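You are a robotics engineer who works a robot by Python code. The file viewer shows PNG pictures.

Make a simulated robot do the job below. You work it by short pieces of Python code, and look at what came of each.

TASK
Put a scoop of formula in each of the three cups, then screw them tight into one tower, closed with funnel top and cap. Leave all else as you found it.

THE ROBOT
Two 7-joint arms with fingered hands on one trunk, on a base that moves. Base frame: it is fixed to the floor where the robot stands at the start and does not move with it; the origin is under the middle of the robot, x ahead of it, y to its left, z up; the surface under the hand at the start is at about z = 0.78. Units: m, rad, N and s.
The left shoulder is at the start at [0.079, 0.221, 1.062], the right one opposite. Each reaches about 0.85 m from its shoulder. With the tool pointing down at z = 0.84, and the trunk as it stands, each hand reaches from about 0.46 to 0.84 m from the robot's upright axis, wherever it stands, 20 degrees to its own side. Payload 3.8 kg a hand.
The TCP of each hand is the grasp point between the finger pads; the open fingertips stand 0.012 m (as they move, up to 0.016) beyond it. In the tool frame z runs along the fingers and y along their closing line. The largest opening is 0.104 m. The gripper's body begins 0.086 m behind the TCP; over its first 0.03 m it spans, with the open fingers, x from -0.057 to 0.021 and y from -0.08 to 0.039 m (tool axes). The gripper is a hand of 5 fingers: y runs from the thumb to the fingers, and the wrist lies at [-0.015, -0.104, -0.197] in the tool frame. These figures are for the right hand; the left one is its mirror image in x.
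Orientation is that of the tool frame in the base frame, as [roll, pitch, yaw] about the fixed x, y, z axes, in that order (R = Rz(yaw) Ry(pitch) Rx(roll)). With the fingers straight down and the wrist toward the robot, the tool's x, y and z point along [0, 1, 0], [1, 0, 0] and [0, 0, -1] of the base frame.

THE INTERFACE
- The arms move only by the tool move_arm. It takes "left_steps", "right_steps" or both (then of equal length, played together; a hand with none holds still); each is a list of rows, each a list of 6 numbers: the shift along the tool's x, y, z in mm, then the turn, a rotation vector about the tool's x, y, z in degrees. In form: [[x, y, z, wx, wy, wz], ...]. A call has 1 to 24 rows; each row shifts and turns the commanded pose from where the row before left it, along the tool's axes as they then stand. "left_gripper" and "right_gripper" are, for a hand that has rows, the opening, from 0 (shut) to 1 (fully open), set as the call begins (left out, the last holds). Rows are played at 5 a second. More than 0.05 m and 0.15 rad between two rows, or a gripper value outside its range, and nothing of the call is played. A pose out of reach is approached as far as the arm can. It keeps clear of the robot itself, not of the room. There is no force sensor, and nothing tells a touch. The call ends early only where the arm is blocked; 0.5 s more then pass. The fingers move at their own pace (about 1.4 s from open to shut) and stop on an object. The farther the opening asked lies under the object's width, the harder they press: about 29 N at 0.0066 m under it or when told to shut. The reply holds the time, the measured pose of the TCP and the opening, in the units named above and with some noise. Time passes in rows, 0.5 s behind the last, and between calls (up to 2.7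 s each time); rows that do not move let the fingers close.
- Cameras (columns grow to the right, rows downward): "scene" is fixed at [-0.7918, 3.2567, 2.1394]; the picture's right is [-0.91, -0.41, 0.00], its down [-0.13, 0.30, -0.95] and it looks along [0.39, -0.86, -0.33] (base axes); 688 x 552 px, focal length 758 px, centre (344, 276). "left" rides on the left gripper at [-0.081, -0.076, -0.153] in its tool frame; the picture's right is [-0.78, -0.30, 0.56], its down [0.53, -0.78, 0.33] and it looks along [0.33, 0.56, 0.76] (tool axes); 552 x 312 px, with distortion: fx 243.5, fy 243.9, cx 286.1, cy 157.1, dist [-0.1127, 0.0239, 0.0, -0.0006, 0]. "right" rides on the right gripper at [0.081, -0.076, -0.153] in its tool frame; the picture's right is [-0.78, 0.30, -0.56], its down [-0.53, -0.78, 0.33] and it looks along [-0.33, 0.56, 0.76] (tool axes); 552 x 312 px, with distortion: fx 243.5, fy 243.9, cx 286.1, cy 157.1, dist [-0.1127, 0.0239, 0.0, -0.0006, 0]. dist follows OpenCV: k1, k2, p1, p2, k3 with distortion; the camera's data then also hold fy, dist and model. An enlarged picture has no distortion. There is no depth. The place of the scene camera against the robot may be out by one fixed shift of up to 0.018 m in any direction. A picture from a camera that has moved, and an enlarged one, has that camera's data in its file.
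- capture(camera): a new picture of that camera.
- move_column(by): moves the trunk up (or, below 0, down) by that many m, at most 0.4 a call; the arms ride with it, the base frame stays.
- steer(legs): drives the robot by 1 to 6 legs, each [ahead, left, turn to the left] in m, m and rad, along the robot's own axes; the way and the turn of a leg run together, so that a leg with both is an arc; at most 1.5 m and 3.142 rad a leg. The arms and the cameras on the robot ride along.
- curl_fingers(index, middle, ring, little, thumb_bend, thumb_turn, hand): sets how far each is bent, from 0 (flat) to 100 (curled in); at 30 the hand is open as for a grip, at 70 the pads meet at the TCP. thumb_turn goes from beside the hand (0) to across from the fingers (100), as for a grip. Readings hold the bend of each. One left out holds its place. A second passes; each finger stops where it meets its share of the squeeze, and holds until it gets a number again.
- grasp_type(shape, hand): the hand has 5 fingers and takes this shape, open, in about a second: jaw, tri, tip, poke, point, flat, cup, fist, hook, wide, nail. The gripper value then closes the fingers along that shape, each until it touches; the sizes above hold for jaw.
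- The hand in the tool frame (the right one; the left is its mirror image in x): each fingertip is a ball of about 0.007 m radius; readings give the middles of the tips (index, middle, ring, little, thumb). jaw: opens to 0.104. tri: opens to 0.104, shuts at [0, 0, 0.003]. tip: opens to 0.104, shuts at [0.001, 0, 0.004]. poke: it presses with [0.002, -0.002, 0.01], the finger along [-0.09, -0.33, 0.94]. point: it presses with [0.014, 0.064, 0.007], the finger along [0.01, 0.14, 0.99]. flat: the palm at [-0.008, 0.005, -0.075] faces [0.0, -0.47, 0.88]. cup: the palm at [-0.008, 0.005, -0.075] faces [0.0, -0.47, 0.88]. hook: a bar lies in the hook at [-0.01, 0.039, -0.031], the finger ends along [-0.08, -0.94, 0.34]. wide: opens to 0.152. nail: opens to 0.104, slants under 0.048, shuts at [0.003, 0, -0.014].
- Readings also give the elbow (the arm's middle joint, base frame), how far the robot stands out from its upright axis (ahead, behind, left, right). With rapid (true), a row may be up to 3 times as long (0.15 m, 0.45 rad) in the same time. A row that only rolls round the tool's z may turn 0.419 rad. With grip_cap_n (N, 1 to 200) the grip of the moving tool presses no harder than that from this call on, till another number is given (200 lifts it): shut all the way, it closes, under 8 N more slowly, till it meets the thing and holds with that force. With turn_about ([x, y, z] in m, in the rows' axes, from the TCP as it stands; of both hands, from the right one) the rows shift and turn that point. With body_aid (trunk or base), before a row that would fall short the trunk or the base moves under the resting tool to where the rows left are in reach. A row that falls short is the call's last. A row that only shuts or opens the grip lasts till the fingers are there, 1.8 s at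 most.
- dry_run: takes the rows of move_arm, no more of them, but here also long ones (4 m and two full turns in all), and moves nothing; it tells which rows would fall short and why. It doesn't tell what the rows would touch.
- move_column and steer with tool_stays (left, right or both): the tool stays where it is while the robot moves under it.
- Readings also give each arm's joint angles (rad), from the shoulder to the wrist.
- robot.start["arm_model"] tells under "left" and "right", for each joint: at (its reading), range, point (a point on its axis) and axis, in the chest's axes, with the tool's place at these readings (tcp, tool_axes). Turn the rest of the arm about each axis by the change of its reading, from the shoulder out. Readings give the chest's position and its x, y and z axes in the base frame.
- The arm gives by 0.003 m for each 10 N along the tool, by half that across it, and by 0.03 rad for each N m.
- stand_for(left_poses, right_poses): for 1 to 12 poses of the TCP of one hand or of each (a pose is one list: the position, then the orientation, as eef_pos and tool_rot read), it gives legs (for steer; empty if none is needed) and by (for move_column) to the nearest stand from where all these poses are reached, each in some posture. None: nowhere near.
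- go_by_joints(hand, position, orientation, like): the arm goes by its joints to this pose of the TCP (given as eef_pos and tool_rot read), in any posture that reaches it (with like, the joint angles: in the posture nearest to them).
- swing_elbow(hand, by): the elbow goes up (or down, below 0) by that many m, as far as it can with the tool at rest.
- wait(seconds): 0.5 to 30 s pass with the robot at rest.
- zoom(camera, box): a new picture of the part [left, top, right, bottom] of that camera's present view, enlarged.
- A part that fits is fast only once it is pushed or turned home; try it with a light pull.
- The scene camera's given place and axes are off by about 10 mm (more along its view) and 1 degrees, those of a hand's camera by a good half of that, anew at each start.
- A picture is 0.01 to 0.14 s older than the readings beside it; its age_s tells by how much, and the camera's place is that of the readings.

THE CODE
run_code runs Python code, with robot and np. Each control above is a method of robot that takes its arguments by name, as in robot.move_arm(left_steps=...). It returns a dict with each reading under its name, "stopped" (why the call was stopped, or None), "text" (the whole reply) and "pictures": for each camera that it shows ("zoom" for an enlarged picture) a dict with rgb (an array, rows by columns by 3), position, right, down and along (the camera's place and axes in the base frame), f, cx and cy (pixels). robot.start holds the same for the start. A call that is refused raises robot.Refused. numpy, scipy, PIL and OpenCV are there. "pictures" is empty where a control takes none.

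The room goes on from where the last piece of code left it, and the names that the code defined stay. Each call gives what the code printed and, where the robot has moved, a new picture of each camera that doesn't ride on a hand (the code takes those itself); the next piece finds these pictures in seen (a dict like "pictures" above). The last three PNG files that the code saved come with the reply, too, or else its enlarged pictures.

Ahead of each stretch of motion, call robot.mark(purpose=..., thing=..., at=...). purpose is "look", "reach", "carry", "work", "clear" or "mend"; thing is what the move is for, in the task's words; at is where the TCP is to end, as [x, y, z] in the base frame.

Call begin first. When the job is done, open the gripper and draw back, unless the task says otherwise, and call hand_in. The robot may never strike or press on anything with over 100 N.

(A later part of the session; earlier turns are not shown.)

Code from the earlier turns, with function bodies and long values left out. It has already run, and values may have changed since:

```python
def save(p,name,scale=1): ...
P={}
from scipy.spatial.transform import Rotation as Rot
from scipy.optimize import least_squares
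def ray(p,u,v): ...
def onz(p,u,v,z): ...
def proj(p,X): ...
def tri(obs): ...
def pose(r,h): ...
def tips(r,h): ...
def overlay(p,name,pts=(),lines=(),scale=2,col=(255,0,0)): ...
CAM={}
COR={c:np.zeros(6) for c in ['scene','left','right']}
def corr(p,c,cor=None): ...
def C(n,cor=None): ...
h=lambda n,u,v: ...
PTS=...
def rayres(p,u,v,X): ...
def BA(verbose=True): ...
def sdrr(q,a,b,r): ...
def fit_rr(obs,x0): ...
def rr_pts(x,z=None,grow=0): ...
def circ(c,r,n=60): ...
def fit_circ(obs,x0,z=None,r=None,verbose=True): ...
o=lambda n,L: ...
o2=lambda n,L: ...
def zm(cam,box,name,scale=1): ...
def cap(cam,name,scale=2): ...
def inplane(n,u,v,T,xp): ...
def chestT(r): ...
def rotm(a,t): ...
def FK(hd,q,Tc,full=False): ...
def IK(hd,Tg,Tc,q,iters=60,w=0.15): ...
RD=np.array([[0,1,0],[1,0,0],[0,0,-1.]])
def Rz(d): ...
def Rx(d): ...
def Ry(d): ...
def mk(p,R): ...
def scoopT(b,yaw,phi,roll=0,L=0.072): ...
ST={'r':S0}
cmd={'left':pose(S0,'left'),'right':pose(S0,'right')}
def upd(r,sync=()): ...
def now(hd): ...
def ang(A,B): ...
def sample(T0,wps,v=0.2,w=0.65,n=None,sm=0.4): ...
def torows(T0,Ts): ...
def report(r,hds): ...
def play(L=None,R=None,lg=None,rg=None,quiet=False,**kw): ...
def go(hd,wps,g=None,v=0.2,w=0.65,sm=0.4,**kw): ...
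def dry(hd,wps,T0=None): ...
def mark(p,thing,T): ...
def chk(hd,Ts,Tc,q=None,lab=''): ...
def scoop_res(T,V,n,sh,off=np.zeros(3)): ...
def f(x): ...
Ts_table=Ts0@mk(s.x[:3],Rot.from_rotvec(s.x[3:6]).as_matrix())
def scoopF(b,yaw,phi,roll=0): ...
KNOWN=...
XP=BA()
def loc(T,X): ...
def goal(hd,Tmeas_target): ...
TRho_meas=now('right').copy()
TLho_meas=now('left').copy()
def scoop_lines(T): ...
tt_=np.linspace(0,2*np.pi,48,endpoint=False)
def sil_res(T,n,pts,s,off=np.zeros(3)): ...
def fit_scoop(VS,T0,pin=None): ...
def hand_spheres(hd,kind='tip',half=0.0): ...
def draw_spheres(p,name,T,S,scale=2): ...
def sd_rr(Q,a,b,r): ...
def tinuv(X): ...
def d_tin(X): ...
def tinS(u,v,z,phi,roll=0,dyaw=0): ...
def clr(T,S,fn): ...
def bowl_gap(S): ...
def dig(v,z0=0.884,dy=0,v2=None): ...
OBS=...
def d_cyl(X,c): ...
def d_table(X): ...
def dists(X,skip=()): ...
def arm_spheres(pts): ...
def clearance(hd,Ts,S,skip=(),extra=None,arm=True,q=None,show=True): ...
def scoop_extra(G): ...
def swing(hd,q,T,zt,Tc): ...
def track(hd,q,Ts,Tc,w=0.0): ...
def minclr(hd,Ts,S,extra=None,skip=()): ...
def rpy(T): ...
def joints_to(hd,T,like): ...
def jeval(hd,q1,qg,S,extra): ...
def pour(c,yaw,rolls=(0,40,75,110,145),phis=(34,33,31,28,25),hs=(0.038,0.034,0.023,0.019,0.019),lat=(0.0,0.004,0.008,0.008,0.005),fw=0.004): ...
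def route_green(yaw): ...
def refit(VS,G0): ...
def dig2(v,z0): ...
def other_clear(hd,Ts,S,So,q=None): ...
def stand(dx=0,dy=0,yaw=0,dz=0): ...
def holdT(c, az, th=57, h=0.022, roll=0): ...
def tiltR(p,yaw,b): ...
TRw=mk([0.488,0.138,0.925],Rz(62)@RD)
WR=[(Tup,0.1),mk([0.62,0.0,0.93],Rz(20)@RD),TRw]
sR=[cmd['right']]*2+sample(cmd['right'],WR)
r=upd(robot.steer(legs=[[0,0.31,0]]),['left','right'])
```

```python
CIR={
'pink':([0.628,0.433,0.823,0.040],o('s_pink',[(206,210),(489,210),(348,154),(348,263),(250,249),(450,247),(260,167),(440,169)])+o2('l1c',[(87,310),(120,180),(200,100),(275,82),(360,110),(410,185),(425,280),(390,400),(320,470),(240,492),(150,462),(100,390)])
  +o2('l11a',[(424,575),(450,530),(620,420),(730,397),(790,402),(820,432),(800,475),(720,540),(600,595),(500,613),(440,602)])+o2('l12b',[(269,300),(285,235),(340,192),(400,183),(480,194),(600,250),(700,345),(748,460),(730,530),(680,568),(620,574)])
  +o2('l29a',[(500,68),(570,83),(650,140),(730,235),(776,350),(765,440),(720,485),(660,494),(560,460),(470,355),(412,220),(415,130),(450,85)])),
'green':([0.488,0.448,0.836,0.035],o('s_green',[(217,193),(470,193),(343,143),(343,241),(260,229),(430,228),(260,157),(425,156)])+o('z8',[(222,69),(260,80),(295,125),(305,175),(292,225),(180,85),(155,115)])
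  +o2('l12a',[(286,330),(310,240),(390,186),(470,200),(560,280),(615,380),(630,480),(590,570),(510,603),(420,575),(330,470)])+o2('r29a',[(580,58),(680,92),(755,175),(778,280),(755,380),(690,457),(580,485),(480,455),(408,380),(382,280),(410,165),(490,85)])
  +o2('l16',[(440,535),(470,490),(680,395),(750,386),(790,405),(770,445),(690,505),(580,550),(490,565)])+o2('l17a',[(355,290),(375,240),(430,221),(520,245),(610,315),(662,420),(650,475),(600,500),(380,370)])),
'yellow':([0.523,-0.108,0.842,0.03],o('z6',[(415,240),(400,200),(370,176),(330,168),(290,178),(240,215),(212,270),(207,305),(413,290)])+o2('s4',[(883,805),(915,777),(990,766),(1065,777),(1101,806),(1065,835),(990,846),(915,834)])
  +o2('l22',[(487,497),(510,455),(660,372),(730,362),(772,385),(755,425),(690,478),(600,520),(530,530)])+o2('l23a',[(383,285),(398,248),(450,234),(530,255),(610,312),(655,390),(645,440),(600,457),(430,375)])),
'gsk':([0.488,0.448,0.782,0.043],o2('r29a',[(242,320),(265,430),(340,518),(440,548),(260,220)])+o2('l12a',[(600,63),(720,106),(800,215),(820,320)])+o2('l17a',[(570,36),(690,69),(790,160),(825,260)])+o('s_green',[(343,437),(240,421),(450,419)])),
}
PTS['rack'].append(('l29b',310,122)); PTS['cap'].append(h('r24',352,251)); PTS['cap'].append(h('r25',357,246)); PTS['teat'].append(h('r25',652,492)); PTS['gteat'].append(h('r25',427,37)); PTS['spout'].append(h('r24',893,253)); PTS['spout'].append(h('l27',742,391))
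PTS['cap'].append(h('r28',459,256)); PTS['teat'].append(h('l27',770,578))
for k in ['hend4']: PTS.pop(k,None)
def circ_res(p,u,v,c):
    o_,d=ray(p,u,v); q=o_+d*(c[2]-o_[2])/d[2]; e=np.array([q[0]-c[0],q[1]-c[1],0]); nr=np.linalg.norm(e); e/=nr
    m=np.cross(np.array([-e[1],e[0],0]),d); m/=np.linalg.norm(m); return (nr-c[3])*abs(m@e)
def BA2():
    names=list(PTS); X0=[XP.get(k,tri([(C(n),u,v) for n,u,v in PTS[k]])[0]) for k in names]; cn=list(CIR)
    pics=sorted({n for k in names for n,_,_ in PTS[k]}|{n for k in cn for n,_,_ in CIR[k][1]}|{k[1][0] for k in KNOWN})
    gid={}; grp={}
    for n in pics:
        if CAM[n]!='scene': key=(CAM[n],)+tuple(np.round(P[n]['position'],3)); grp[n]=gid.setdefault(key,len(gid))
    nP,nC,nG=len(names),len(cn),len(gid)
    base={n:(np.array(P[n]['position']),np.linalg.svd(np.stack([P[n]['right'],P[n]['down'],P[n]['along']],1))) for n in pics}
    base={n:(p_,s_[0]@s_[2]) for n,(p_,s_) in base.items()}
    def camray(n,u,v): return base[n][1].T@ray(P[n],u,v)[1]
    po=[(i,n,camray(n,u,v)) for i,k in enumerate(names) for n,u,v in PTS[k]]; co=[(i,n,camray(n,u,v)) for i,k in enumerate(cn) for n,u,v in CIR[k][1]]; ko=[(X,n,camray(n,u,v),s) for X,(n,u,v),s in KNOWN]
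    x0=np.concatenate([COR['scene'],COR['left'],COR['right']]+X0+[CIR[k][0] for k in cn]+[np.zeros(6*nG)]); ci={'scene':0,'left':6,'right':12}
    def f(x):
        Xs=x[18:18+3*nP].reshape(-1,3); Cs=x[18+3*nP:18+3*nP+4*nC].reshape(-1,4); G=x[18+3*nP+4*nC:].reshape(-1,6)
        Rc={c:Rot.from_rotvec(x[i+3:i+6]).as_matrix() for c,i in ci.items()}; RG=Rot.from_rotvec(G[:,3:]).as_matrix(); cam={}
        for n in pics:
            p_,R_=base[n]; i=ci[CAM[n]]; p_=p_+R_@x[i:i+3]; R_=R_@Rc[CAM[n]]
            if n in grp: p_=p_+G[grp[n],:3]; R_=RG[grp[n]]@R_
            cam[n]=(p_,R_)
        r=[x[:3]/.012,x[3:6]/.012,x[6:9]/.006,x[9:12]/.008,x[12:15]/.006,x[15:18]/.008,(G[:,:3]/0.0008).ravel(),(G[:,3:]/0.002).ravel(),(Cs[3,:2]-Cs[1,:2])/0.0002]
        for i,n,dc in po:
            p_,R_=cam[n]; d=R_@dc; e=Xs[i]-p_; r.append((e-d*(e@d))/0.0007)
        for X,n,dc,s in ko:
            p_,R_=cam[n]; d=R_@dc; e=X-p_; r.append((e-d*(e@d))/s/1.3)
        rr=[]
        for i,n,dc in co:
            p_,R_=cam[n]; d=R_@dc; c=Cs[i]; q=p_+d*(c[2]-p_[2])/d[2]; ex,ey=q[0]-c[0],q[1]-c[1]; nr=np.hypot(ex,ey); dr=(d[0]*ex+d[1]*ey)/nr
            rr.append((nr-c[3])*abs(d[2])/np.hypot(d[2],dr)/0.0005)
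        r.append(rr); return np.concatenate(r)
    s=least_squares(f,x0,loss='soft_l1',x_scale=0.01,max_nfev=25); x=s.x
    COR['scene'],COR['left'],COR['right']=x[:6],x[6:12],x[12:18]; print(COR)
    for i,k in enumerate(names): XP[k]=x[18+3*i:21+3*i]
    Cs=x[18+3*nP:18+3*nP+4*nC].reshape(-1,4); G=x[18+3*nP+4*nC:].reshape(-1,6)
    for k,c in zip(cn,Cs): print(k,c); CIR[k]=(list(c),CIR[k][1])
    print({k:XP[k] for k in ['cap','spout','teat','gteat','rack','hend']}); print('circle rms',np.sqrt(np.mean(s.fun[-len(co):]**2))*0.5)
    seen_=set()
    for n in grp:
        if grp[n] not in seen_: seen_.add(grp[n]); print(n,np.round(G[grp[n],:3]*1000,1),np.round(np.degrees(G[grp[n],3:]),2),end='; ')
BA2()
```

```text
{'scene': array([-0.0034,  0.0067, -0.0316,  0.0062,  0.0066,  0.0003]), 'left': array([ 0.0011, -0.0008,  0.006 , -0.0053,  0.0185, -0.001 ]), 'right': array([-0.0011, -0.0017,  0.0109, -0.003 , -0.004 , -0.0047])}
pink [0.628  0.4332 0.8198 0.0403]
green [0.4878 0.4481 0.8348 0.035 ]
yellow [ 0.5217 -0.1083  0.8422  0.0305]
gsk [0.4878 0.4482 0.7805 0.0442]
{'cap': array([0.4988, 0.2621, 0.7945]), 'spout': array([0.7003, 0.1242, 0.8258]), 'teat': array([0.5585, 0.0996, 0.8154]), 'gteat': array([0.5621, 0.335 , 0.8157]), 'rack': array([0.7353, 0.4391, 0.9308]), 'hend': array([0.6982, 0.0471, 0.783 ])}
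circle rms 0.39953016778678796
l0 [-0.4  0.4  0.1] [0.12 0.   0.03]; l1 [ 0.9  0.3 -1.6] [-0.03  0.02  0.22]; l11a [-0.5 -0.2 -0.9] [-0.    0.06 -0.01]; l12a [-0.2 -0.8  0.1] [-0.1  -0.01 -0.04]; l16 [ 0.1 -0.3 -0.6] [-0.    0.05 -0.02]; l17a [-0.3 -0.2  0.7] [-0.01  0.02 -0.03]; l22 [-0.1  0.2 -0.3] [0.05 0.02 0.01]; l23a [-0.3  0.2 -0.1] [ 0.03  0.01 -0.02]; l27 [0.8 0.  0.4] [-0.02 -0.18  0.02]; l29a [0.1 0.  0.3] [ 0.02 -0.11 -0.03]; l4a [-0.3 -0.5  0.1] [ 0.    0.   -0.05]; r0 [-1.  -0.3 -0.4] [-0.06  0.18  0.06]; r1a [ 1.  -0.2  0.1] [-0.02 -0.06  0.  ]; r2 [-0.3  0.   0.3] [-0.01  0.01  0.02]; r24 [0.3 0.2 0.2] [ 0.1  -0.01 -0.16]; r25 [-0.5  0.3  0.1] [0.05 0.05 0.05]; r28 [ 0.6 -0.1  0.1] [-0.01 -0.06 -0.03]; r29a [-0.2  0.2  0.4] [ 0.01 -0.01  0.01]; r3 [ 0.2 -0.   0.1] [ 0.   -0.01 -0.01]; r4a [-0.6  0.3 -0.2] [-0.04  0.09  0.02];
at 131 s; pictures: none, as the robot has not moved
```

```python
ZT=0.780; PINK=np.array(CIR['pink'][0]); GREEN=np.array(CIR['green'][0]); YEL=np.array(CIR['yellow'][0])
print('green floor',fit_circ(o2('r29a',[(490,120),(560,133),(630,190),(668,290),(655,365),(440,130)]),[*GREEN[:2],0.793,0.0335],r=0.0335))
print('skirt top',fit_circ(o2('r29a',[(262,300),(285,410),(350,495),(450,535),(300,185),(390,105),(560,515)])+o2('l12a',[(560,78),(680,115),(760,215),(789,330),(770,440)]),[*GREEN[:2],0.79,0.042]))
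print('body foot',fit_circ(o2('r29a',[(313,290),(335,400),(400,470),(350,180)])+o2('l12a',[(560,135),(660,178),(725,270),(742,360),(720,440)]),[*GREEN[:2],0.79,0.035]))
OBS['pink']=[*PINK[:2],0.0405,0.82]; OBS['green']=[*GREEN[:2],0.0355,0.835]; OBS['green_sk']=[*GREEN[:2],0.0445,0.792]; OBS['yellow']=[*YEL[:2],0.031,0.843]; OBS['yellow_sk']=[*YEL[:2],0.04,0.792]
for nm,uv in [('rack base',(163,245)),('rack base',(235,297)),('rack base',(252,285)),('rack base',(185,156))]: print(nm,onz(C('l29b'),*uv,0.785))
for nm,uv in [('blue plug',(420,124)),('blue plug',(465,138)),('cable',(600,205)),('cable',(660,224)),('orange plug',(432,12)),('edge',(296,200)),('edge',(600,270))]: print(nm,onz(C('r29'),uv[0]/2,uv[1]/2,0.785))
Tg=mk([GREEN[0],GREEN[1],0.829],Rz(62)@RD)
mark('reach','green cup',Tg)
r=upd(robot.curl_fingers(hand='left',index=30,middle=0,ring=0,little=100,thumb_bend=30,thumb_turn=97),['left','right']); print(r['left_bend'],r['left_fingertips'])
print(now('right')[:3,3])
zm('scene',[295,290,375,350],'s30',2)
```

```text
[0.4869 0.4478 0.7935 0.0335] [ 0.1  0.1 -0.2  0.3 -0.1 -0. ]
green floor [0.4869 0.4478 0.7935 0.0335]
[0.4878 0.4487 0.7872 0.0421] [-0.  -0.4  0.1  0.2 -0.2 -0.4 -0.2  0.9  0.4 -0.2 -0.3  0.4]
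skirt top [0.4878 0.4487 0.7872 0.0421]
[0.4879 0.4486 0.7939 0.0356] [-0.3  0.   0.1  0.4 -0.2 -0.2  0.1  0.3 -0.3]
body foot [0.4879 0.4486 0.7939 0.0356]
rack base [0.743  0.4987 0.785 ]
rack base [0.7264 0.4344 0.785 ]
rack base [0.7474 0.419  0.785 ]
rack base [0.8671 0.4891 0.785 ]
blue plug [0.4713 0.6733 0.785 ]
blue plug [0.5069 0.6731 0.785 ]
cable [0.6341 0.6461 0.785 ]
cable [0.7075 0.6448 0.785 ]
orange plug [0.4771 0.7995 0.785 ]
edge [0.3966 0.588  0.785 ]
edge [0.6244 0.5806 0.785 ]
[37.0, 81.0, 84.0, 100.0, 33.0, 94.0] [[-0.006, 0.0501, 0.005], [0.0098, 0.0043, -0.027], [0.0264, -0.0016, -0.0362], [0.0364, -0.0102, -0.0671], [-0.0041, -0.0601, 0.0022]]
[0.4893 0.4392 0.9249]
at 132 s; pictures: scene, s30.png
```

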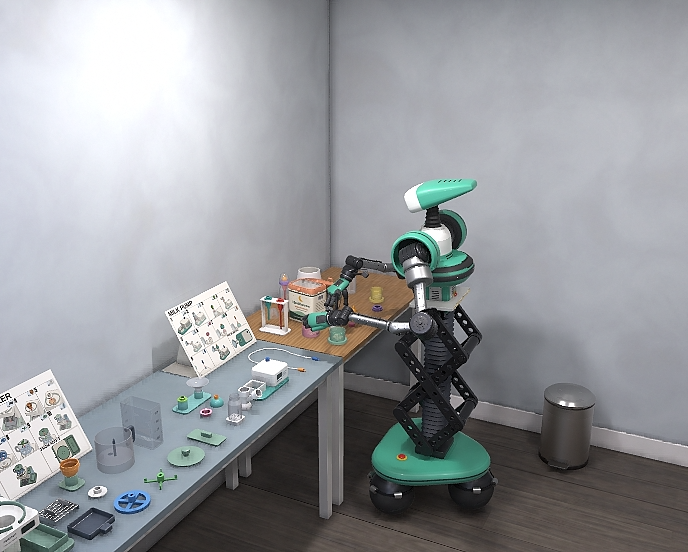

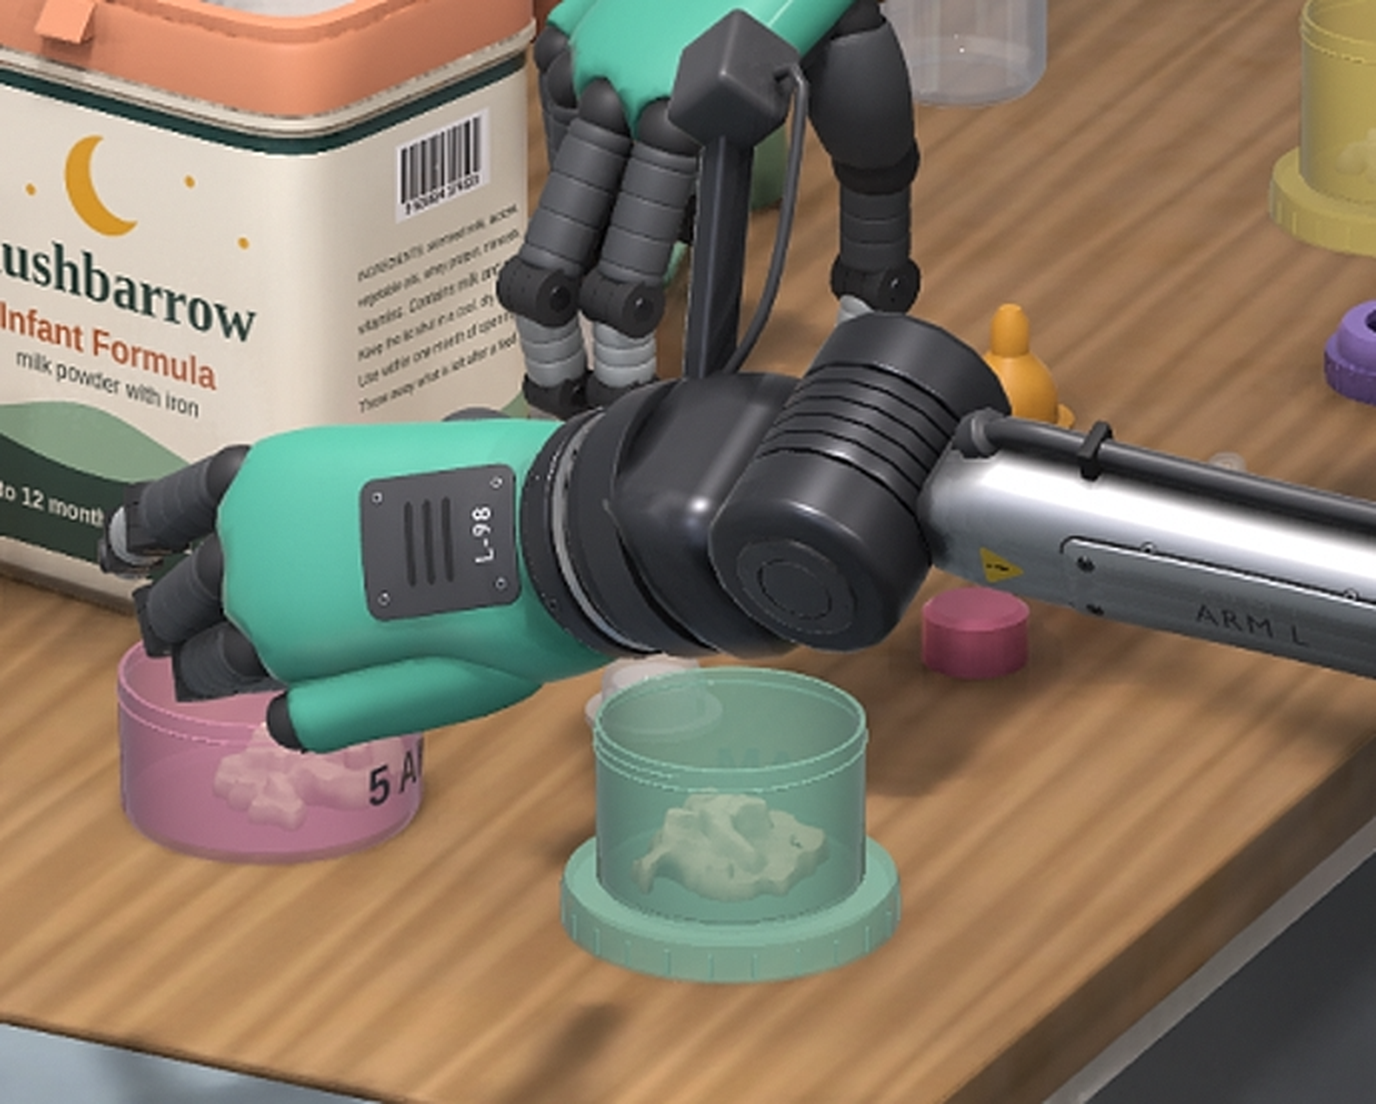

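```python
cmd['right']=now('right')
s=sample(cmd['right'],[(mk([GREEN[0],GREEN[1],0.87],Tg[:3,:3]),0.09),(Tg,0.07)])
r=play(R=s,rg=0.9)
print(r['left_bend'],r['left_fingertips']); print(r['right_fingertips'])
zm('right',[190,150,340,290],'r31',2); overlay(C('r31'),'r31.png',lines=[circ(GREEN,GREEN[3])],pts=list(tips(r,'right')[[0,1,4]]))
```

```text
right t 134.5 pos [0.4874 0.4482 0.8278] err mm [-0.4  0.1 -1.2] rot err [-0.2  0.1  0.1] w 0.0946 q [ 0.68  0.17 -1.15  1.58  0.6  -1.05  0.06] elb [0.3  0.06 1.01]
[33.0, 26.0, 34.0, 100.0, 30.0, 96.0] [[-0.0061, 0.0542, 0.0041], [0.0097, 0.0674, -0.0081], [0.0292, 0.0558, -0.0132], [0.0364, -0.0102, -0.0671], [-0.0041, -0.0601, 0.0022]]
[[0.0091, 0.0537, 0.004], [-0.0096, 0.0539, 0.0041], [-0.0258, -0.0064, -0.0559], [-0.0364, -0.0091, -0.0615], [-0.0004, -0.0544, 0.0032]]
at 134 s; pictures: scene, r31.png
```

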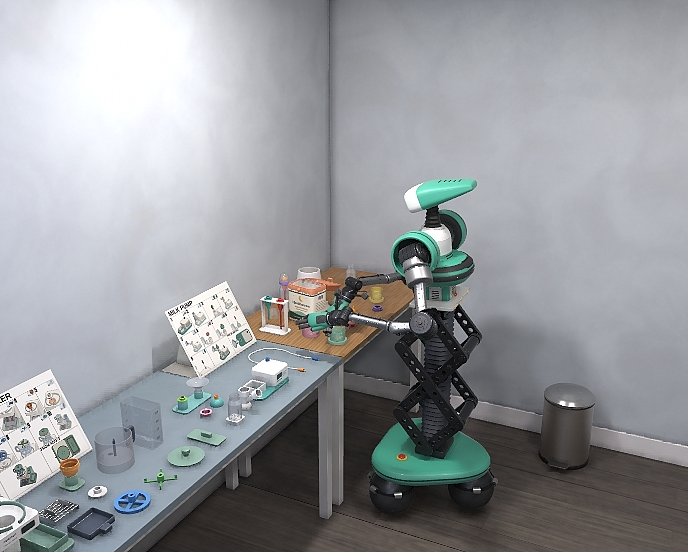

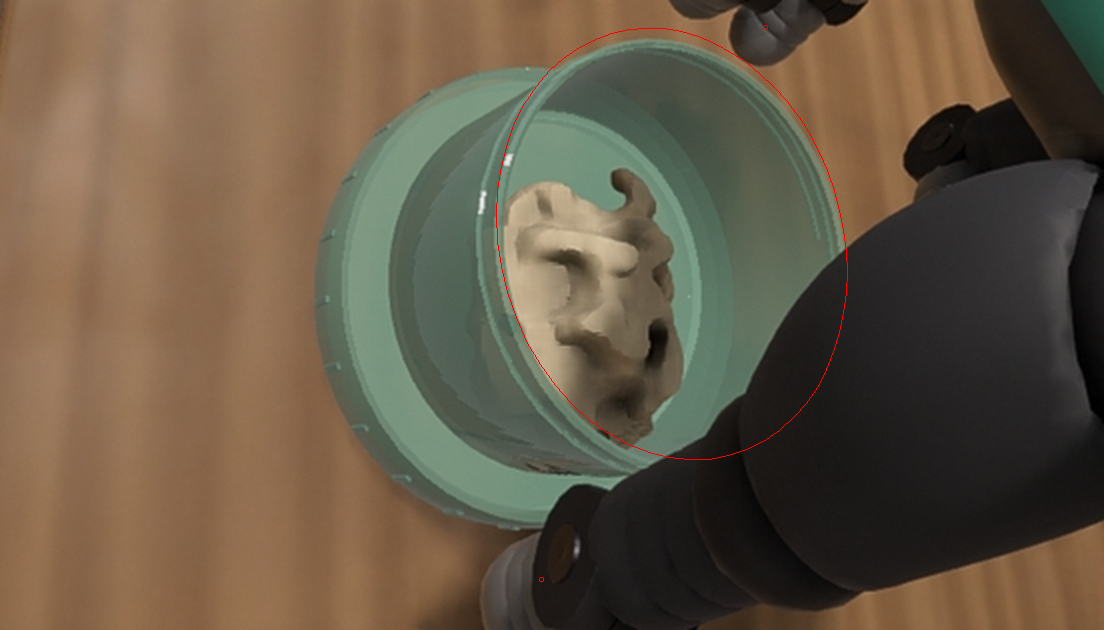

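```python
c=fit_circ(o2('r31',[(645,39),(740,68),(805,145),(838,230),(560,66),(510,135),(492,240),(515,335),(580,420),(645,462)]),GREEN,r=0.035)
print(loc(now('right'),c[:3]))
Tg=mk([c[0],c[1],0.829],Rz(62)@RD)
r=play(R=[goal('right',Tg)],rg=0.0,grip_cap_n=18)
print(r['left_bend'],r['left_fingertips']); print(r['right_fingertips'])
r_=r
zm('right',[190,150,340,290],'r32',2)
```

```text
[0.4881 0.447  0.8329 0.035 ] [-0.3  0.3 -0.3  0.2  0.2 -0.   0.1  0.1 -0.4  0.2]
[-0.0011 -0.0007 -0.0051]
right t 135.2 pos [0.4889 0.4469 0.8288] err mm [ 0.4  0.  -1.4] rot err [-0.4  0.2  0.2] w 0.0805 q [ 0.68  0.18 -1.15  1.58  0.6  -1.05  0.05] elb [0.3  0.06 1.01]
[33.0, 20.0, 27.0, 100.0, 30.0, 96.0] [[-0.0061, 0.0542, 0.0041], [0.0097, 0.0767, -0.007], [0.0299, 0.0657, -0.0115], [0.0364, -0.0102, -0.0671], [-0.0041, -0.0601, 0.0022]]
[[0.0083, 0.0451, 0.0035], [-0.0091, 0.0481, 0.0044], [-0.0258, -0.0064, -0.0559], [-0.0364, -0.0091, -0.0615], [0.0001, -0.0479, 0.0029]]
at 136 s; pictures: scene, r32.png
```

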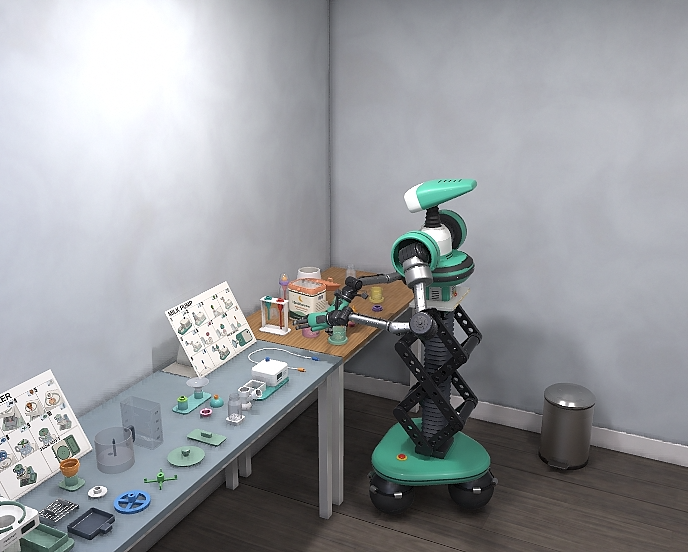

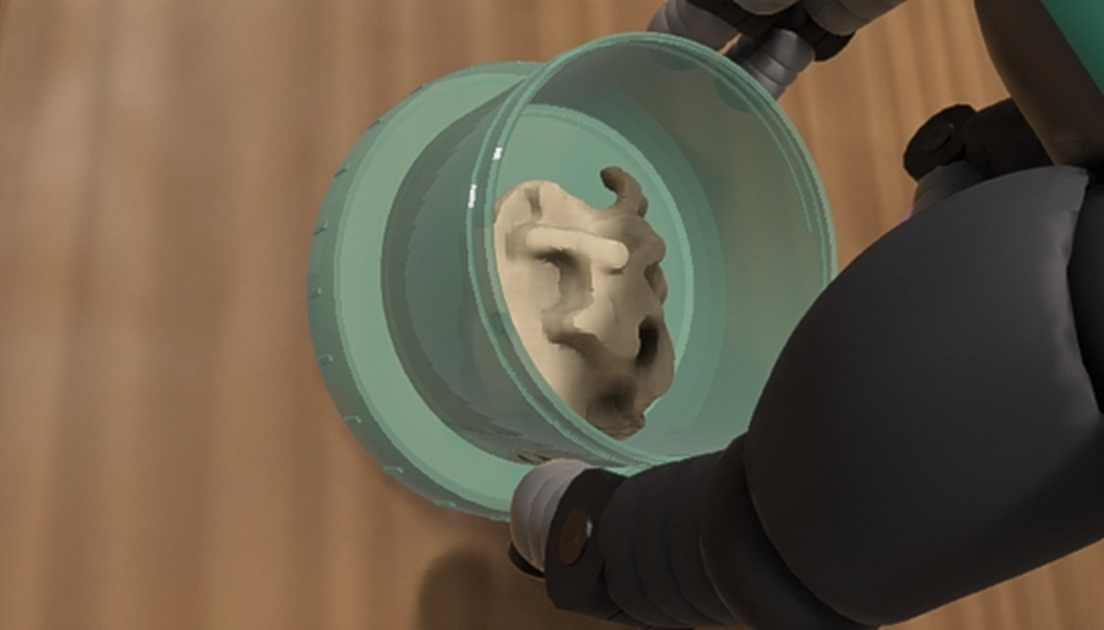

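```python
SRg=hand_spheres('right','tri',0.035)
Tl=cmd['right'].copy(); Tl[2,3]+=0.05
TRw=mk([0.475,0.275,0.915],Rz(105)@RD)
WR=[(Tl,0.09),TRw]
sR=sample(cmd['right'],WR,v=0.16)
ring_=np.c_[0.044*np.cos(tt_[::4]),0.044*np.sin(tt_[::4]),0*tt_[::4]+0.047,0*tt_[::4]]
clearance('right',sR,SRg,extra=ring_,skip=('green','green_sk')); dry('right',WR)
mark('carry','green cup',TRw)
r=play(R=sR)
print(r['left_bend'],r['left_fingertips']); print(r['right_fingertips'])
zm('right',[190,150,340,290],'r33',2); cap('left','l33'); zm('scene',[295,285,375,350],'s33',1)
```

```text
7:table/o88 19:table/o88 36:table/o88 50:table/o88 53:gteat/o86 41:gteat/o86 39:gteat/o85 42:gteat/o85 52:gteat/o85 52:cteat/o89 50:cteat/o89 | margin 0.58 err 0.000
right dry: every row is in reach
right fingertips at the last pose, as now bent (base frame): [[0.456, 0.309, 0.911], [0.474, 0.314, 0.911], [0.501, 0.275, 0.978], [0.512, 0.277, 0.983], [0.485, 0.236, 0.912]]
right t 139.5 pos [0.4756 0.2732 0.9153] err mm [ 0.6 -1.8  0.3] rot err [0.2 0.2 0.2] w 0.0617 q [ 0.79  0.61 -0.94  1.8   1.46 -1.36 -0.93] elb [ 0.3  -0.07  1.07]
[32.0, 0.0, 0.0, 100.0, 34.0, 95.0] [[-0.0056, 0.0549, 0.0039], [0.0109, 0.1059, -0.0195], [0.0328, 0.0967, -0.0242], [0.0364, -0.0102, -0.0671], [-0.0041, -0.0601, 0.0022]]
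[[0.0088, 0.038, 0.005], [-0.0083, 0.0378, 0.0031], [-0.0257, -0.0056, -0.0661], [-0.0373, -0.0058, -0.0699], [-0.0002, -0.04, 0.0029]]
at 140 s; pictures: scene, r33.png, l33.png, s33.png
```

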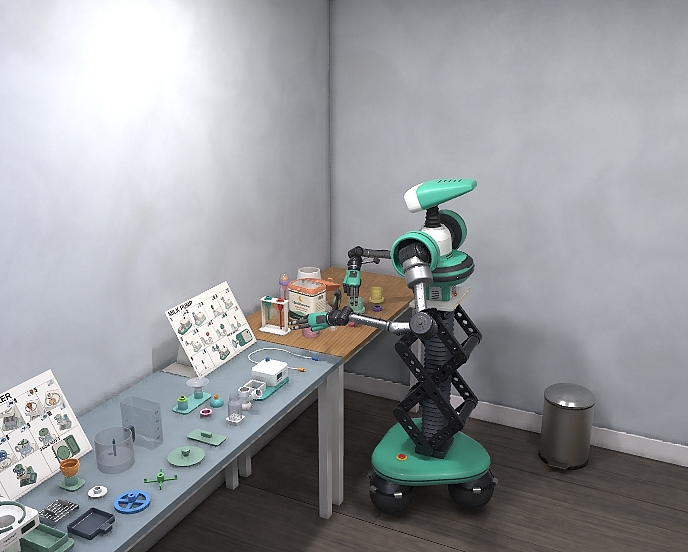

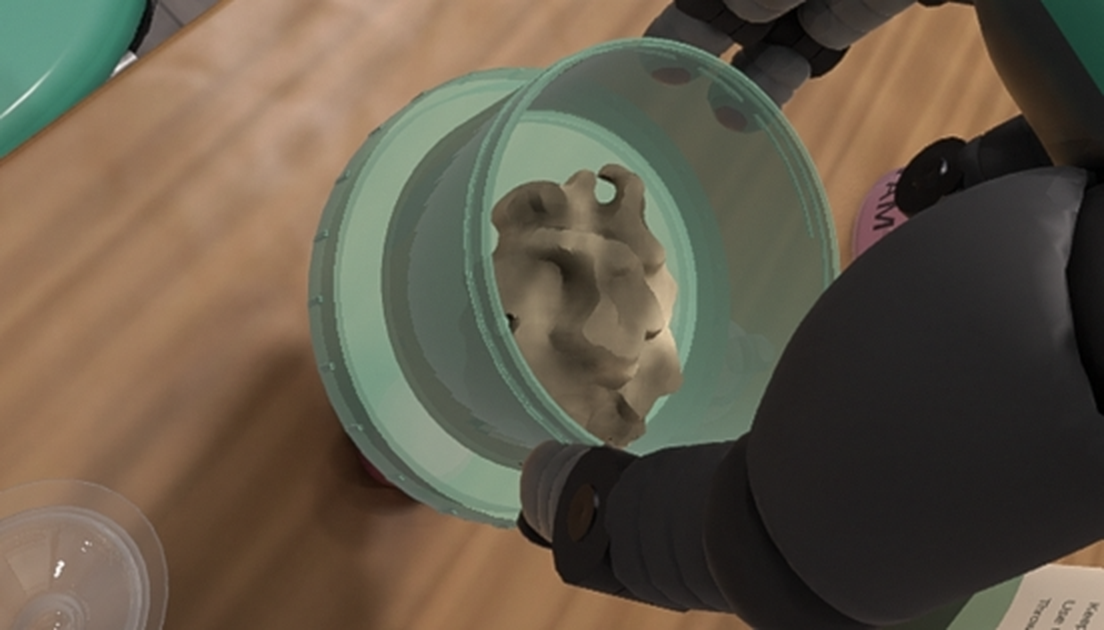

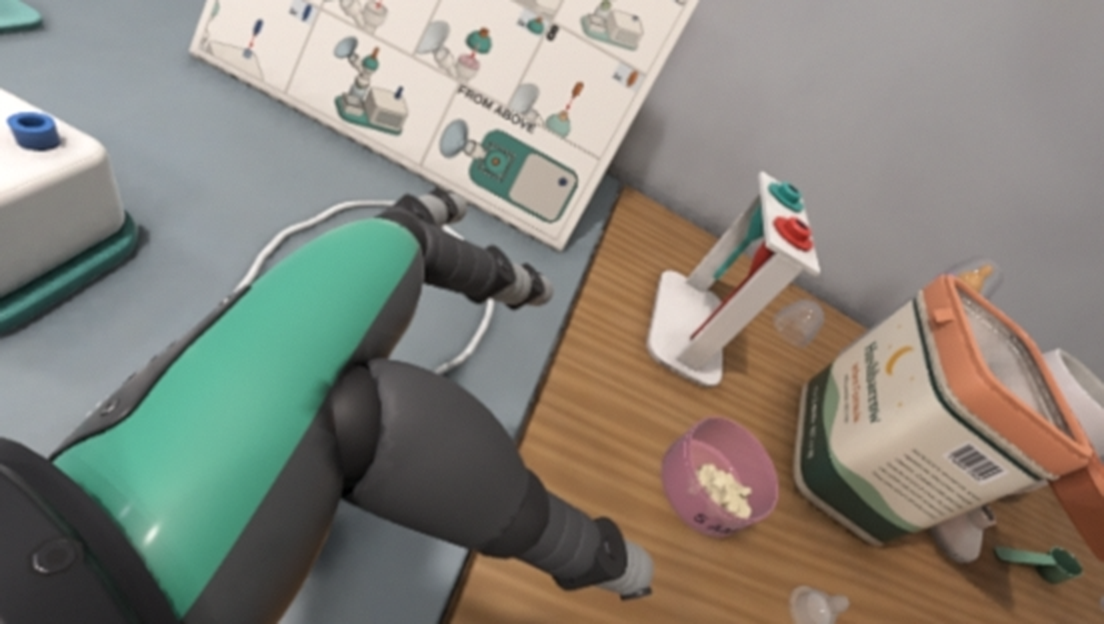

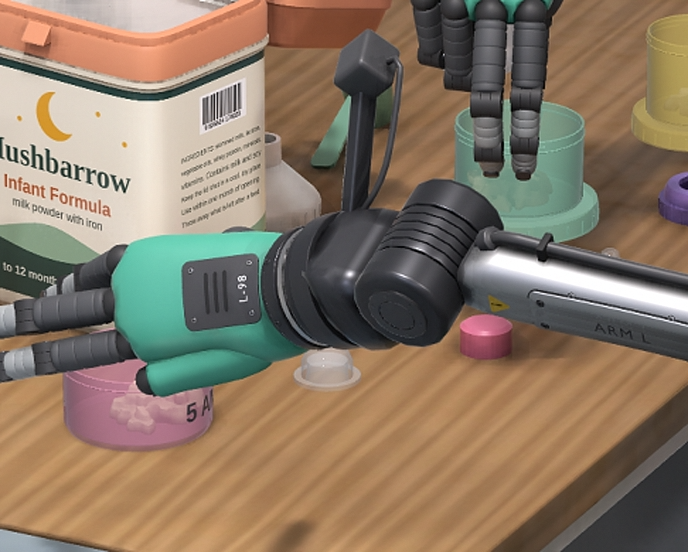

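```python
def toolT(n,hd):
    p=P[n]; Rc=np.stack([p['right'],p['down'],p['along']],1); sx=1 if hd=='right' else -1
    Rt=np.array([[-0.78,0.30*sx,-0.56*sx],[-0.53*sx,-0.78,0.33],[-0.33*sx,0.56,0.76]]).T
    return Rc,Rt
# hands' poses at earlier pictures
TR24=mk([0.6113,0.014,1.069],TRho_meas[:3,:3]); 
print('ring PIP,DIP (right, bend 95)',inplane('l24',470/2,205/2,TR24,-0.018),inplane('l24',577/2,137/2,TR24,-0.018))
print('thumb IP (bend 50)',inplane('l24',720/2,30/2,TR24,0.009))
zm('scene',[282,300,345,345],'s34',2)
TL=now('left')
L=[]
for x in [0.043]:
    for y in np.arange(-0.04,0.061,0.02): L.append(np.array([[x,y,-0.12],[x,y,-0.02]])@TL[:3,:3].T+TL[:3,3])
    for z in np.arange(-0.12,-0.019,0.02): L.append(np.array([[x,-0.04,z],[x,0.06,z]])@TL[:3,:3].T+TL[:3,3])
overlay(C('s34'),'s34.png',lines=[],pts=list(tips(ST['r'],'left')))
cap('right','r34'); 
TL6=TLho_meas
for nm,a,b in [('little PIP',(835,195),None),('ring PIP',(828,240),None),('mid PIP',(795,285),None)]:
    print(nm,[inplane('r6c',a[0]/2,a[1]/2,TL6,xx) for xx in ((0.04,) if 'little' in nm else (0.026,) if 'ring' in nm else (0.01,))])
```

```text
ring PIP,DIP (right, bend 95) [-0.018   0.0254 -0.031 ] [-0.018  -0.0016 -0.0389]
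thumb IP (bend 50) [ 0.009  -0.0425 -0.0201]
little PIP [array([ 0.04  ,  0.0298, -0.0385])]
ring PIP [array([ 0.026 ,  0.0364, -0.0293])]
mid PIP [array([ 0.01  ,  0.0442, -0.0245])]
at 140 s; pictures: s34.png, r34.png
```

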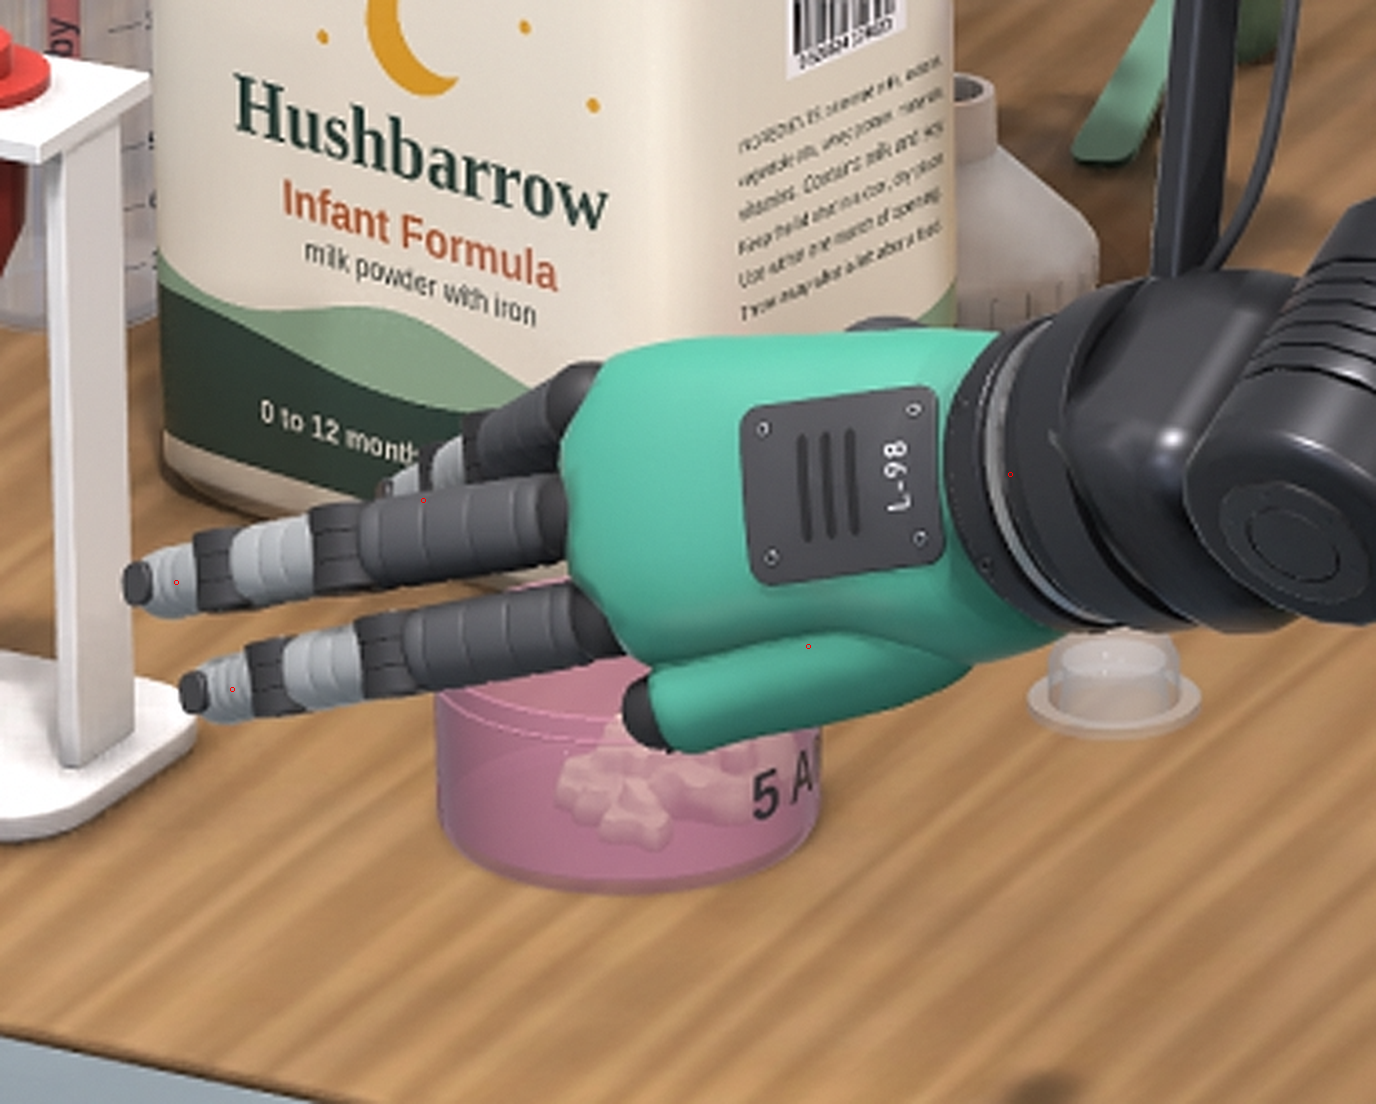

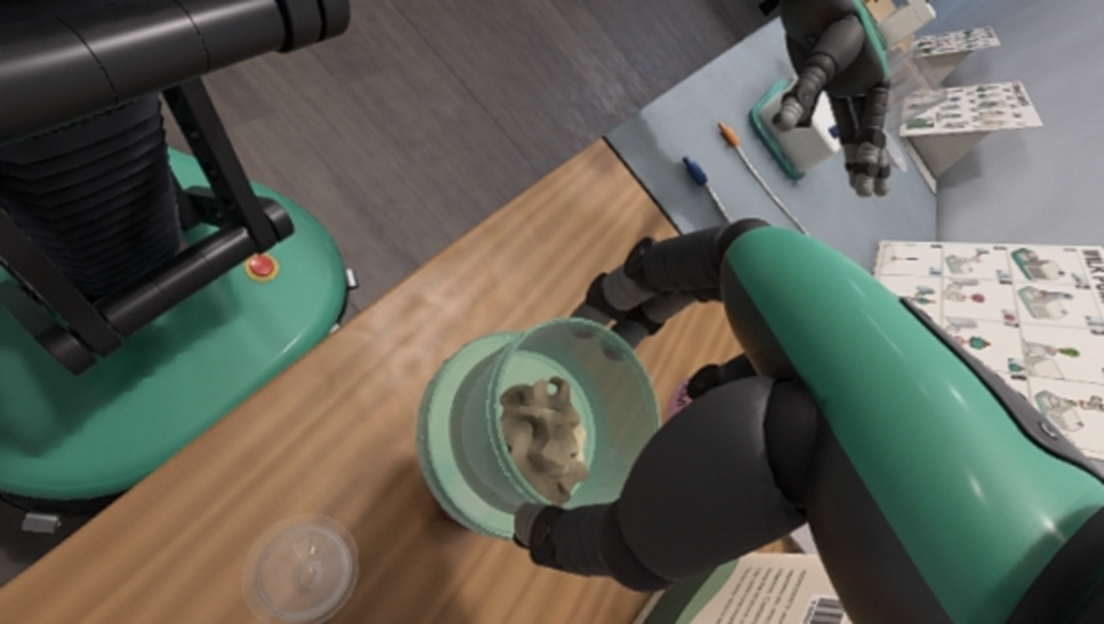

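```python
def left_hold_spheres(half,ihalf=0.066):
    S=[]
    def seg(a,b,ra,rb,n=5):
        for t in np.linspace(0,1,n): S.append(list(np.array(a)*(1-t)+np.array(b)*t)+[ra*(1-t)+rb*t])
    def finger(x,hf):
        k=hf/0.052; tip=(x,0.007+hf,0.004-max(k-1,0)*0.015); dip=(x,0.020+k*0.036,-0.012-0.006*k); pip=(x,0.031+k*0.016,-0.034-0.005*k); mcp=(x,0.028,-0.075)
        seg(tip,dip,0.007,0.0078); seg(dip,pip,0.0078,0.0085); seg(pip,mcp,0.0085,0.011)
    finger(0.011,half); finger(-0.006,ihalf)
    seg((0.027,0.026,-0.078),(0.026,0.023,-0.033),0.01,0.009); seg((0.026,0.023,-0.033),(0.026,-0.003,-0.042),0.009,0.008); seg((0.026,-0.003,-0.042),(0.026,-0.005,-0.064),0.008,0.007,3)
    seg((0.045,0.02,-0.083),(0.04,0.018,-0.044),0.011,0.008); seg((0.04,0.018,-0.044),(0.037,-0.005,-0.05),0.008,0.007); seg((0.037,-0.005,-0.05),(0.037,-0.008,-0.069),0.007,0.007,3)
    k=half/0.052; tip=(0,-0.007-half,0.003); ip=(-0.001,-0.020-k*0.033,-0.018); mcp=(-0.003,-0.029-k*0.014,-0.050); cmc=(-0.003,-0.028-0.004*k,-0.085)
    seg(tip,ip,0.0075,0.009); seg(ip,mcp,0.009,0.011); seg(mcp,cmc,0.013,0.019)
    for x in (-0.008,0.016,0.042): seg((x,0.022,-0.082),(x*0.6+0.006,-0.03,-0.112),0.014,0.02)
    seg((0.015,-0.045,-0.122),(0.015,-0.075,-0.16),0.036,0.036,3); S.append([0.015,-0.104,-0.197,0.043])
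    seg((-0.02,-0.07,-0.15),(-0.081,-0.076,-0.153),0.009,0.009); S.append([-0.086,-0.083,-0.163,0.02])
    return np.array(S)
def holdT(c,az,th=55,h=0.0165,roll=-8,back=0.012):
    R=Rz(az+90)@RD@Ry(-th)@Rz(roll); return mk([c[0]-back*np.cos(np.radians(az)),c[1]-back*np.sin(np.radians(az)),ZT+h],R)
def W_(T,S): return np.c_[S[:,:3]@T[:3,:3].T+T[:3,3],S[:,3]]
SH_c=left_hold_spheres(0.0355); SH_o=left_hold_spheres(0.052)
TW=np.array([0.488,0.445])
for roll in [8,-8]:
  for th,h_,back in [(55,0.0165,0.012),(53,0.016,0.013),(57,0.0175,0.012)]:
    T=holdT(TW,-70,th,h_,roll,back); X=W_(T,SH_c); rr=np.hypot(X[:,0]-TW[0],X[:,1]-TW[1]); hz=X[:,2]-ZT
    a=rr-0.0442; b=np.maximum(0.028-hz,hz-0.042); dsk=np.hypot(np.maximum(a,0),np.maximum(b,0))-X[:,3]
    print(roll,th,'tips h',np.round(hz[[0,56]]*1000,1),'table',np.round((hz-X[:,3]).min()*1000,1),(hz-X[:,3]).argmin(),'skirt',np.round(dsk.min()*1000,1),dsk.argmin(),'cup',np.round(np.sort(np.where(hz<0.045,rr-0.04-X[:,3],1))[:5]*1000,1))
```

```text
8 55 tips h [10.1  9.9] table 2.4 56 skirt 0.0 60 cup [-3.5 -2.4 -1.9 -1.  -0.4]
8 53 tips h [9.6 9.5] table 2.0 56 skirt 0.3 60 cup [-3.1 -2.  -1.5 -0.6  0. ]
8 57 tips h [11.1 10.9] table 2.3 47 skirt -0.1 60 cup [-3.5 -2.5 -1.9 -1.  -0.4]
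-8 55 tips h [ 0.4 19.6] table -6.6 0 skirt -6.9 59 cup [-5.  -4.6 -3.8 -2.7 -2.5]
-8 53 tips h [ 0.2 18.9] table -6.8 0 skirt -6.7 59 cup [-4.8 -4.4 -3.6 -2.5 -1.8]
-8 57 tips h [ 1.2 20.8] table -5.8 0 skirt -7.2 58 cup [-5.  -4.5 -3.7 -2.7 -2.5]
at 140 s; pictures: none, as the robot has not moved
```

```python
def holdT(c,az,th=55,h=0.0158,roll=8,back=0.0135):
    R=Rz(az+90)@RD@Ry(-th)@Rz(roll); return mk([c[0]-back*np.cos(np.radians(az)),c[1]-back*np.sin(np.radians(az)),ZT+h],R)
Tc=chestT(ST['r'])
OBS.pop('green'); OBS.pop('green_sk')
def pair(A,B):
    d=np.linalg.norm(A[:,None,:3]-B[None,:,:3],axis=2)-A[:,None,3]-B[None,:,3]; i,j=np.unravel_index(d.argmin(),d.shape); return '%d(%d,%d)'%(d.min()*1000,i,j)
for az in [-55,-70,-85,-100]:
    XL=W_(holdT(TW,az),SH_c)
    print(az,[ (y,pair(W_(mk([*TW,0.780+0.028+0.049],Rz(y)@RD),hand_spheres('right','tri',0.041)),XL)) for y in [150,120,90,60,30,10,-10]])
cmd['left']=now('left')
for azp in [-50,-60]:
    Tp=holdT(PINK,azp); Tpre=mk([0,0,0.012],np.eye(3))@Tp@mk([0,0,-0.055],np.eye(3))
    WL=[Tpre,Tp,holdT(TW,-80)]
    s=sample(cmd['left'],WL[:2],v=0.1); clearance('left',s,SH_o,skip=('pink','table'))
    print(np.round(track('left',np.array(ST['r']['left_joint angles']),sample(cmd['left'],WL,v=0.05,w=0.2),Tc)[::6],2)); dry('left',WL)
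    other_clear('left',sample(cmd['left'],WL,v=0.15),SH_o,np.r_[SRg,ring_])
```

```text
-55 [(150, '13(0,67)'), (120, '7(12,71)'), (90, '6(0,28)'), (60, '10(0,26)'), (30, '23(0,22)'), (10, '27(46,66)'), (-10, '17(46,67)')]
-70 [(150, '12(12,68)'), (120, '11(12,71)'), (90, '6(12,28)'), (60, '6(0,27)'), (30, '16(0,24)'), (10, '26(0,21)'), (-10, '24(46,66)')]
-85 [(150, '16(12,67)'), (120, '13(0,67)'), (90, '7(12,71)'), (60, '6(0,28)'), (30, '10(0,26)'), (10, '18(0,23)'), (-10, '29(0,21)')]
-100 [(150, '23(12,66)'), (120, '12(12,68)'), (90, '11(12,71)'), (60, '6(12,28)'), (30, '6(0,27)'), (10, '12(0,26)'), (-10, '21(0,22)')]
199:rack1/h15 188:rack1/h15 174:rack1/h15 159:rack1/h15 144:rack1/h15 130:rack1/h15 115:rack1/h15 101:rack1/h15 87:rack1/h15 74:rack1/h15 61:rack1/h15 48:rack1/h15 40:rack1/h15 36:rack1/h15 | margin 0.42 err 0.000
[[-0.5   0.56  0.3   2.1   1.06 -0.5   0.76  1.02  0.  ]
 [-0.37  0.41  0.15  2.04  0.78 -0.5   0.8   0.99  0.  ]
 [-0.27  0.23  0.04  1.94  0.54 -0.48  0.78  0.96  0.  ]
 [-0.18  0.09 -0.02  1.79  0.39 -0.4   0.75  0.95  0.  ]
 [-0.12  0.15 -0.11  1.65  0.45 -0.3   0.72  0.95  0.  ]
 [-0.16  0.62 -0.37  1.74  0.83 -0.14  0.72  1.    0.  ]
 [ 0.11  1.08 -0.92  1.77  0.95  0.19  0.92  1.08  0.  ]]
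left dry: every row is in reach
left fingertips at the last pose, as now bent (base frame): [[0.54, 0.457, 0.805], [0.588, 0.491, 0.811], [0.579, 0.507, 0.795], [0.467, 0.533, 0.805], [0.426, 0.449, 0.793]]
other: 224(56,15) 209(56,14) 190(56,12) 173(56,12) 155(56,83) 141(56,83) 135(56,83) 121(95,18) 121(95,17) 130(56,83) 133(56,83) 141(56,82) 149(56,82) 153(56,82)
198:rack1/h15 187:rack1/h15 171:rack1/h15 154:rack1/h15 138:rack1/h15 121:rack1/h15 105:rack1/h15 89:rack1/h15 74:rack1/h15 60:rack1/h15 47:rack1/h15 36:rack1/h15 28:rack1/h15 25:rack1/h15 | margin 0.42 err 0.000
[[-0.5   0.57  0.3   2.09  1.07 -0.5   0.75  1.02  0.  ]
 [-0.35  0.51  0.13  2.    0.93 -0.47  0.73  1.    0.  ]
 [-0.22  0.44 -0.02  1.87  0.83 -0.43  0.67  0.98  0.  ]
 [-0.09  0.36 -0.14  1.7   0.76 -0.37  0.61  0.97  0.  ]
 [-0.04  0.39 -0.26  1.59  0.84 -0.27  0.55  0.97  0.  ]
 [-0.04  0.78 -0.54  1.7   1.21 -0.05  0.48  1.02  0.  ]
 [ 0.23  1.11 -1.06  1.77  1.11  0.24  0.81  1.09  0.  ]]
left dry: every row is in reach
left fingertips at the last pose, as now bent (base frame): [[0.54, 0.457, 0.805], [0.588, 0.491, 0.811], [0.579, 0.507, 0.795], [0.467, 0.533, 0.805], [0.426, 0.449, 0.793]]
other: 224(56,15) 212(56,14) 195(56,12) 181(56,12) 165(56,83) 153(56,83) 146(56,83) 143(56,83) 139(56,83) 135(56,83) 137(56,83) 143(56,82) 150(56,82) 153(56,82)
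at 140 s; pictures: scene
```

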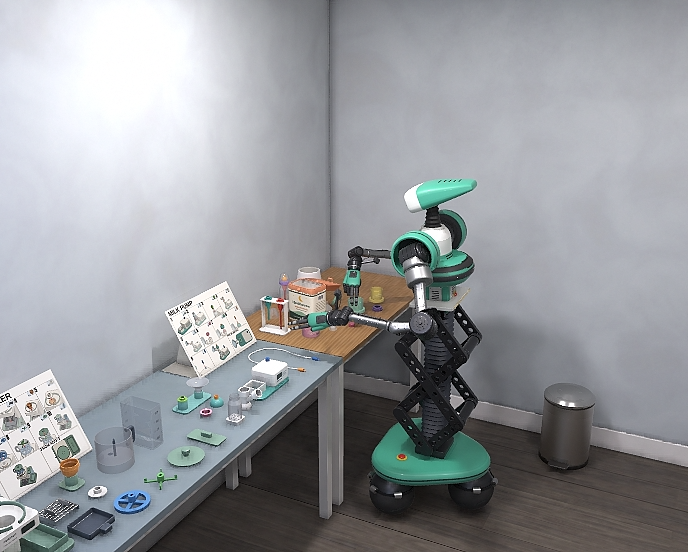

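```python
Tp=holdT(PINK,-55); Tpre=mk([0,0,0.010],np.eye(3))@Tp@mk([0,0,-0.05],np.eye(3))
mark('reach','pink cup',Tp)
r=upd(robot.curl_fingers(hand='left',index=18,middle=30,ring=100,little=100,thumb_bend=30,thumb_turn=100)); print(r['left_bend'])
r=go('left',[Tpre],v=0.09,grip_cap_n=200)
print(r['left_bend'],r['left_fingertips'],r['left_shape'])
zm('left',[200,120,400,300],'l35',2); overlay(C('l35'),'l35.png',lines=[circ(PINK,PINK[3]),circ([*PINK[:2],ZT],0.04)])
zm('scene',[290,300,350,350],'s35',1)
```

```text
[29.0, 22.0, 29.0, 100.0, 29.0, 97.0]
left t 143.8 pos [0.596  0.4772 0.8351] err mm [-0.8 -0.6  0.6] rot err [-0.1  0.  -0. ] w 0.1206 q [-0.17  0.25 -0.05  1.79  0.58 -0.41  0.7 ] elb [0.09 0.59 0.96]
[19.0, 30.0, 92.0, 100.0, 30.0, 97.0] [[-0.0077, 0.0746, -0.0057], [0.0106, 0.0591, 0.0036], [0.0231, -0.0214, -0.0482], [0.0364, -0.0102, -0.0671], [0.0001, -0.0606, 0.0004]] fingers
at 144 s; pictures: scene, l35.png, s35.png
```

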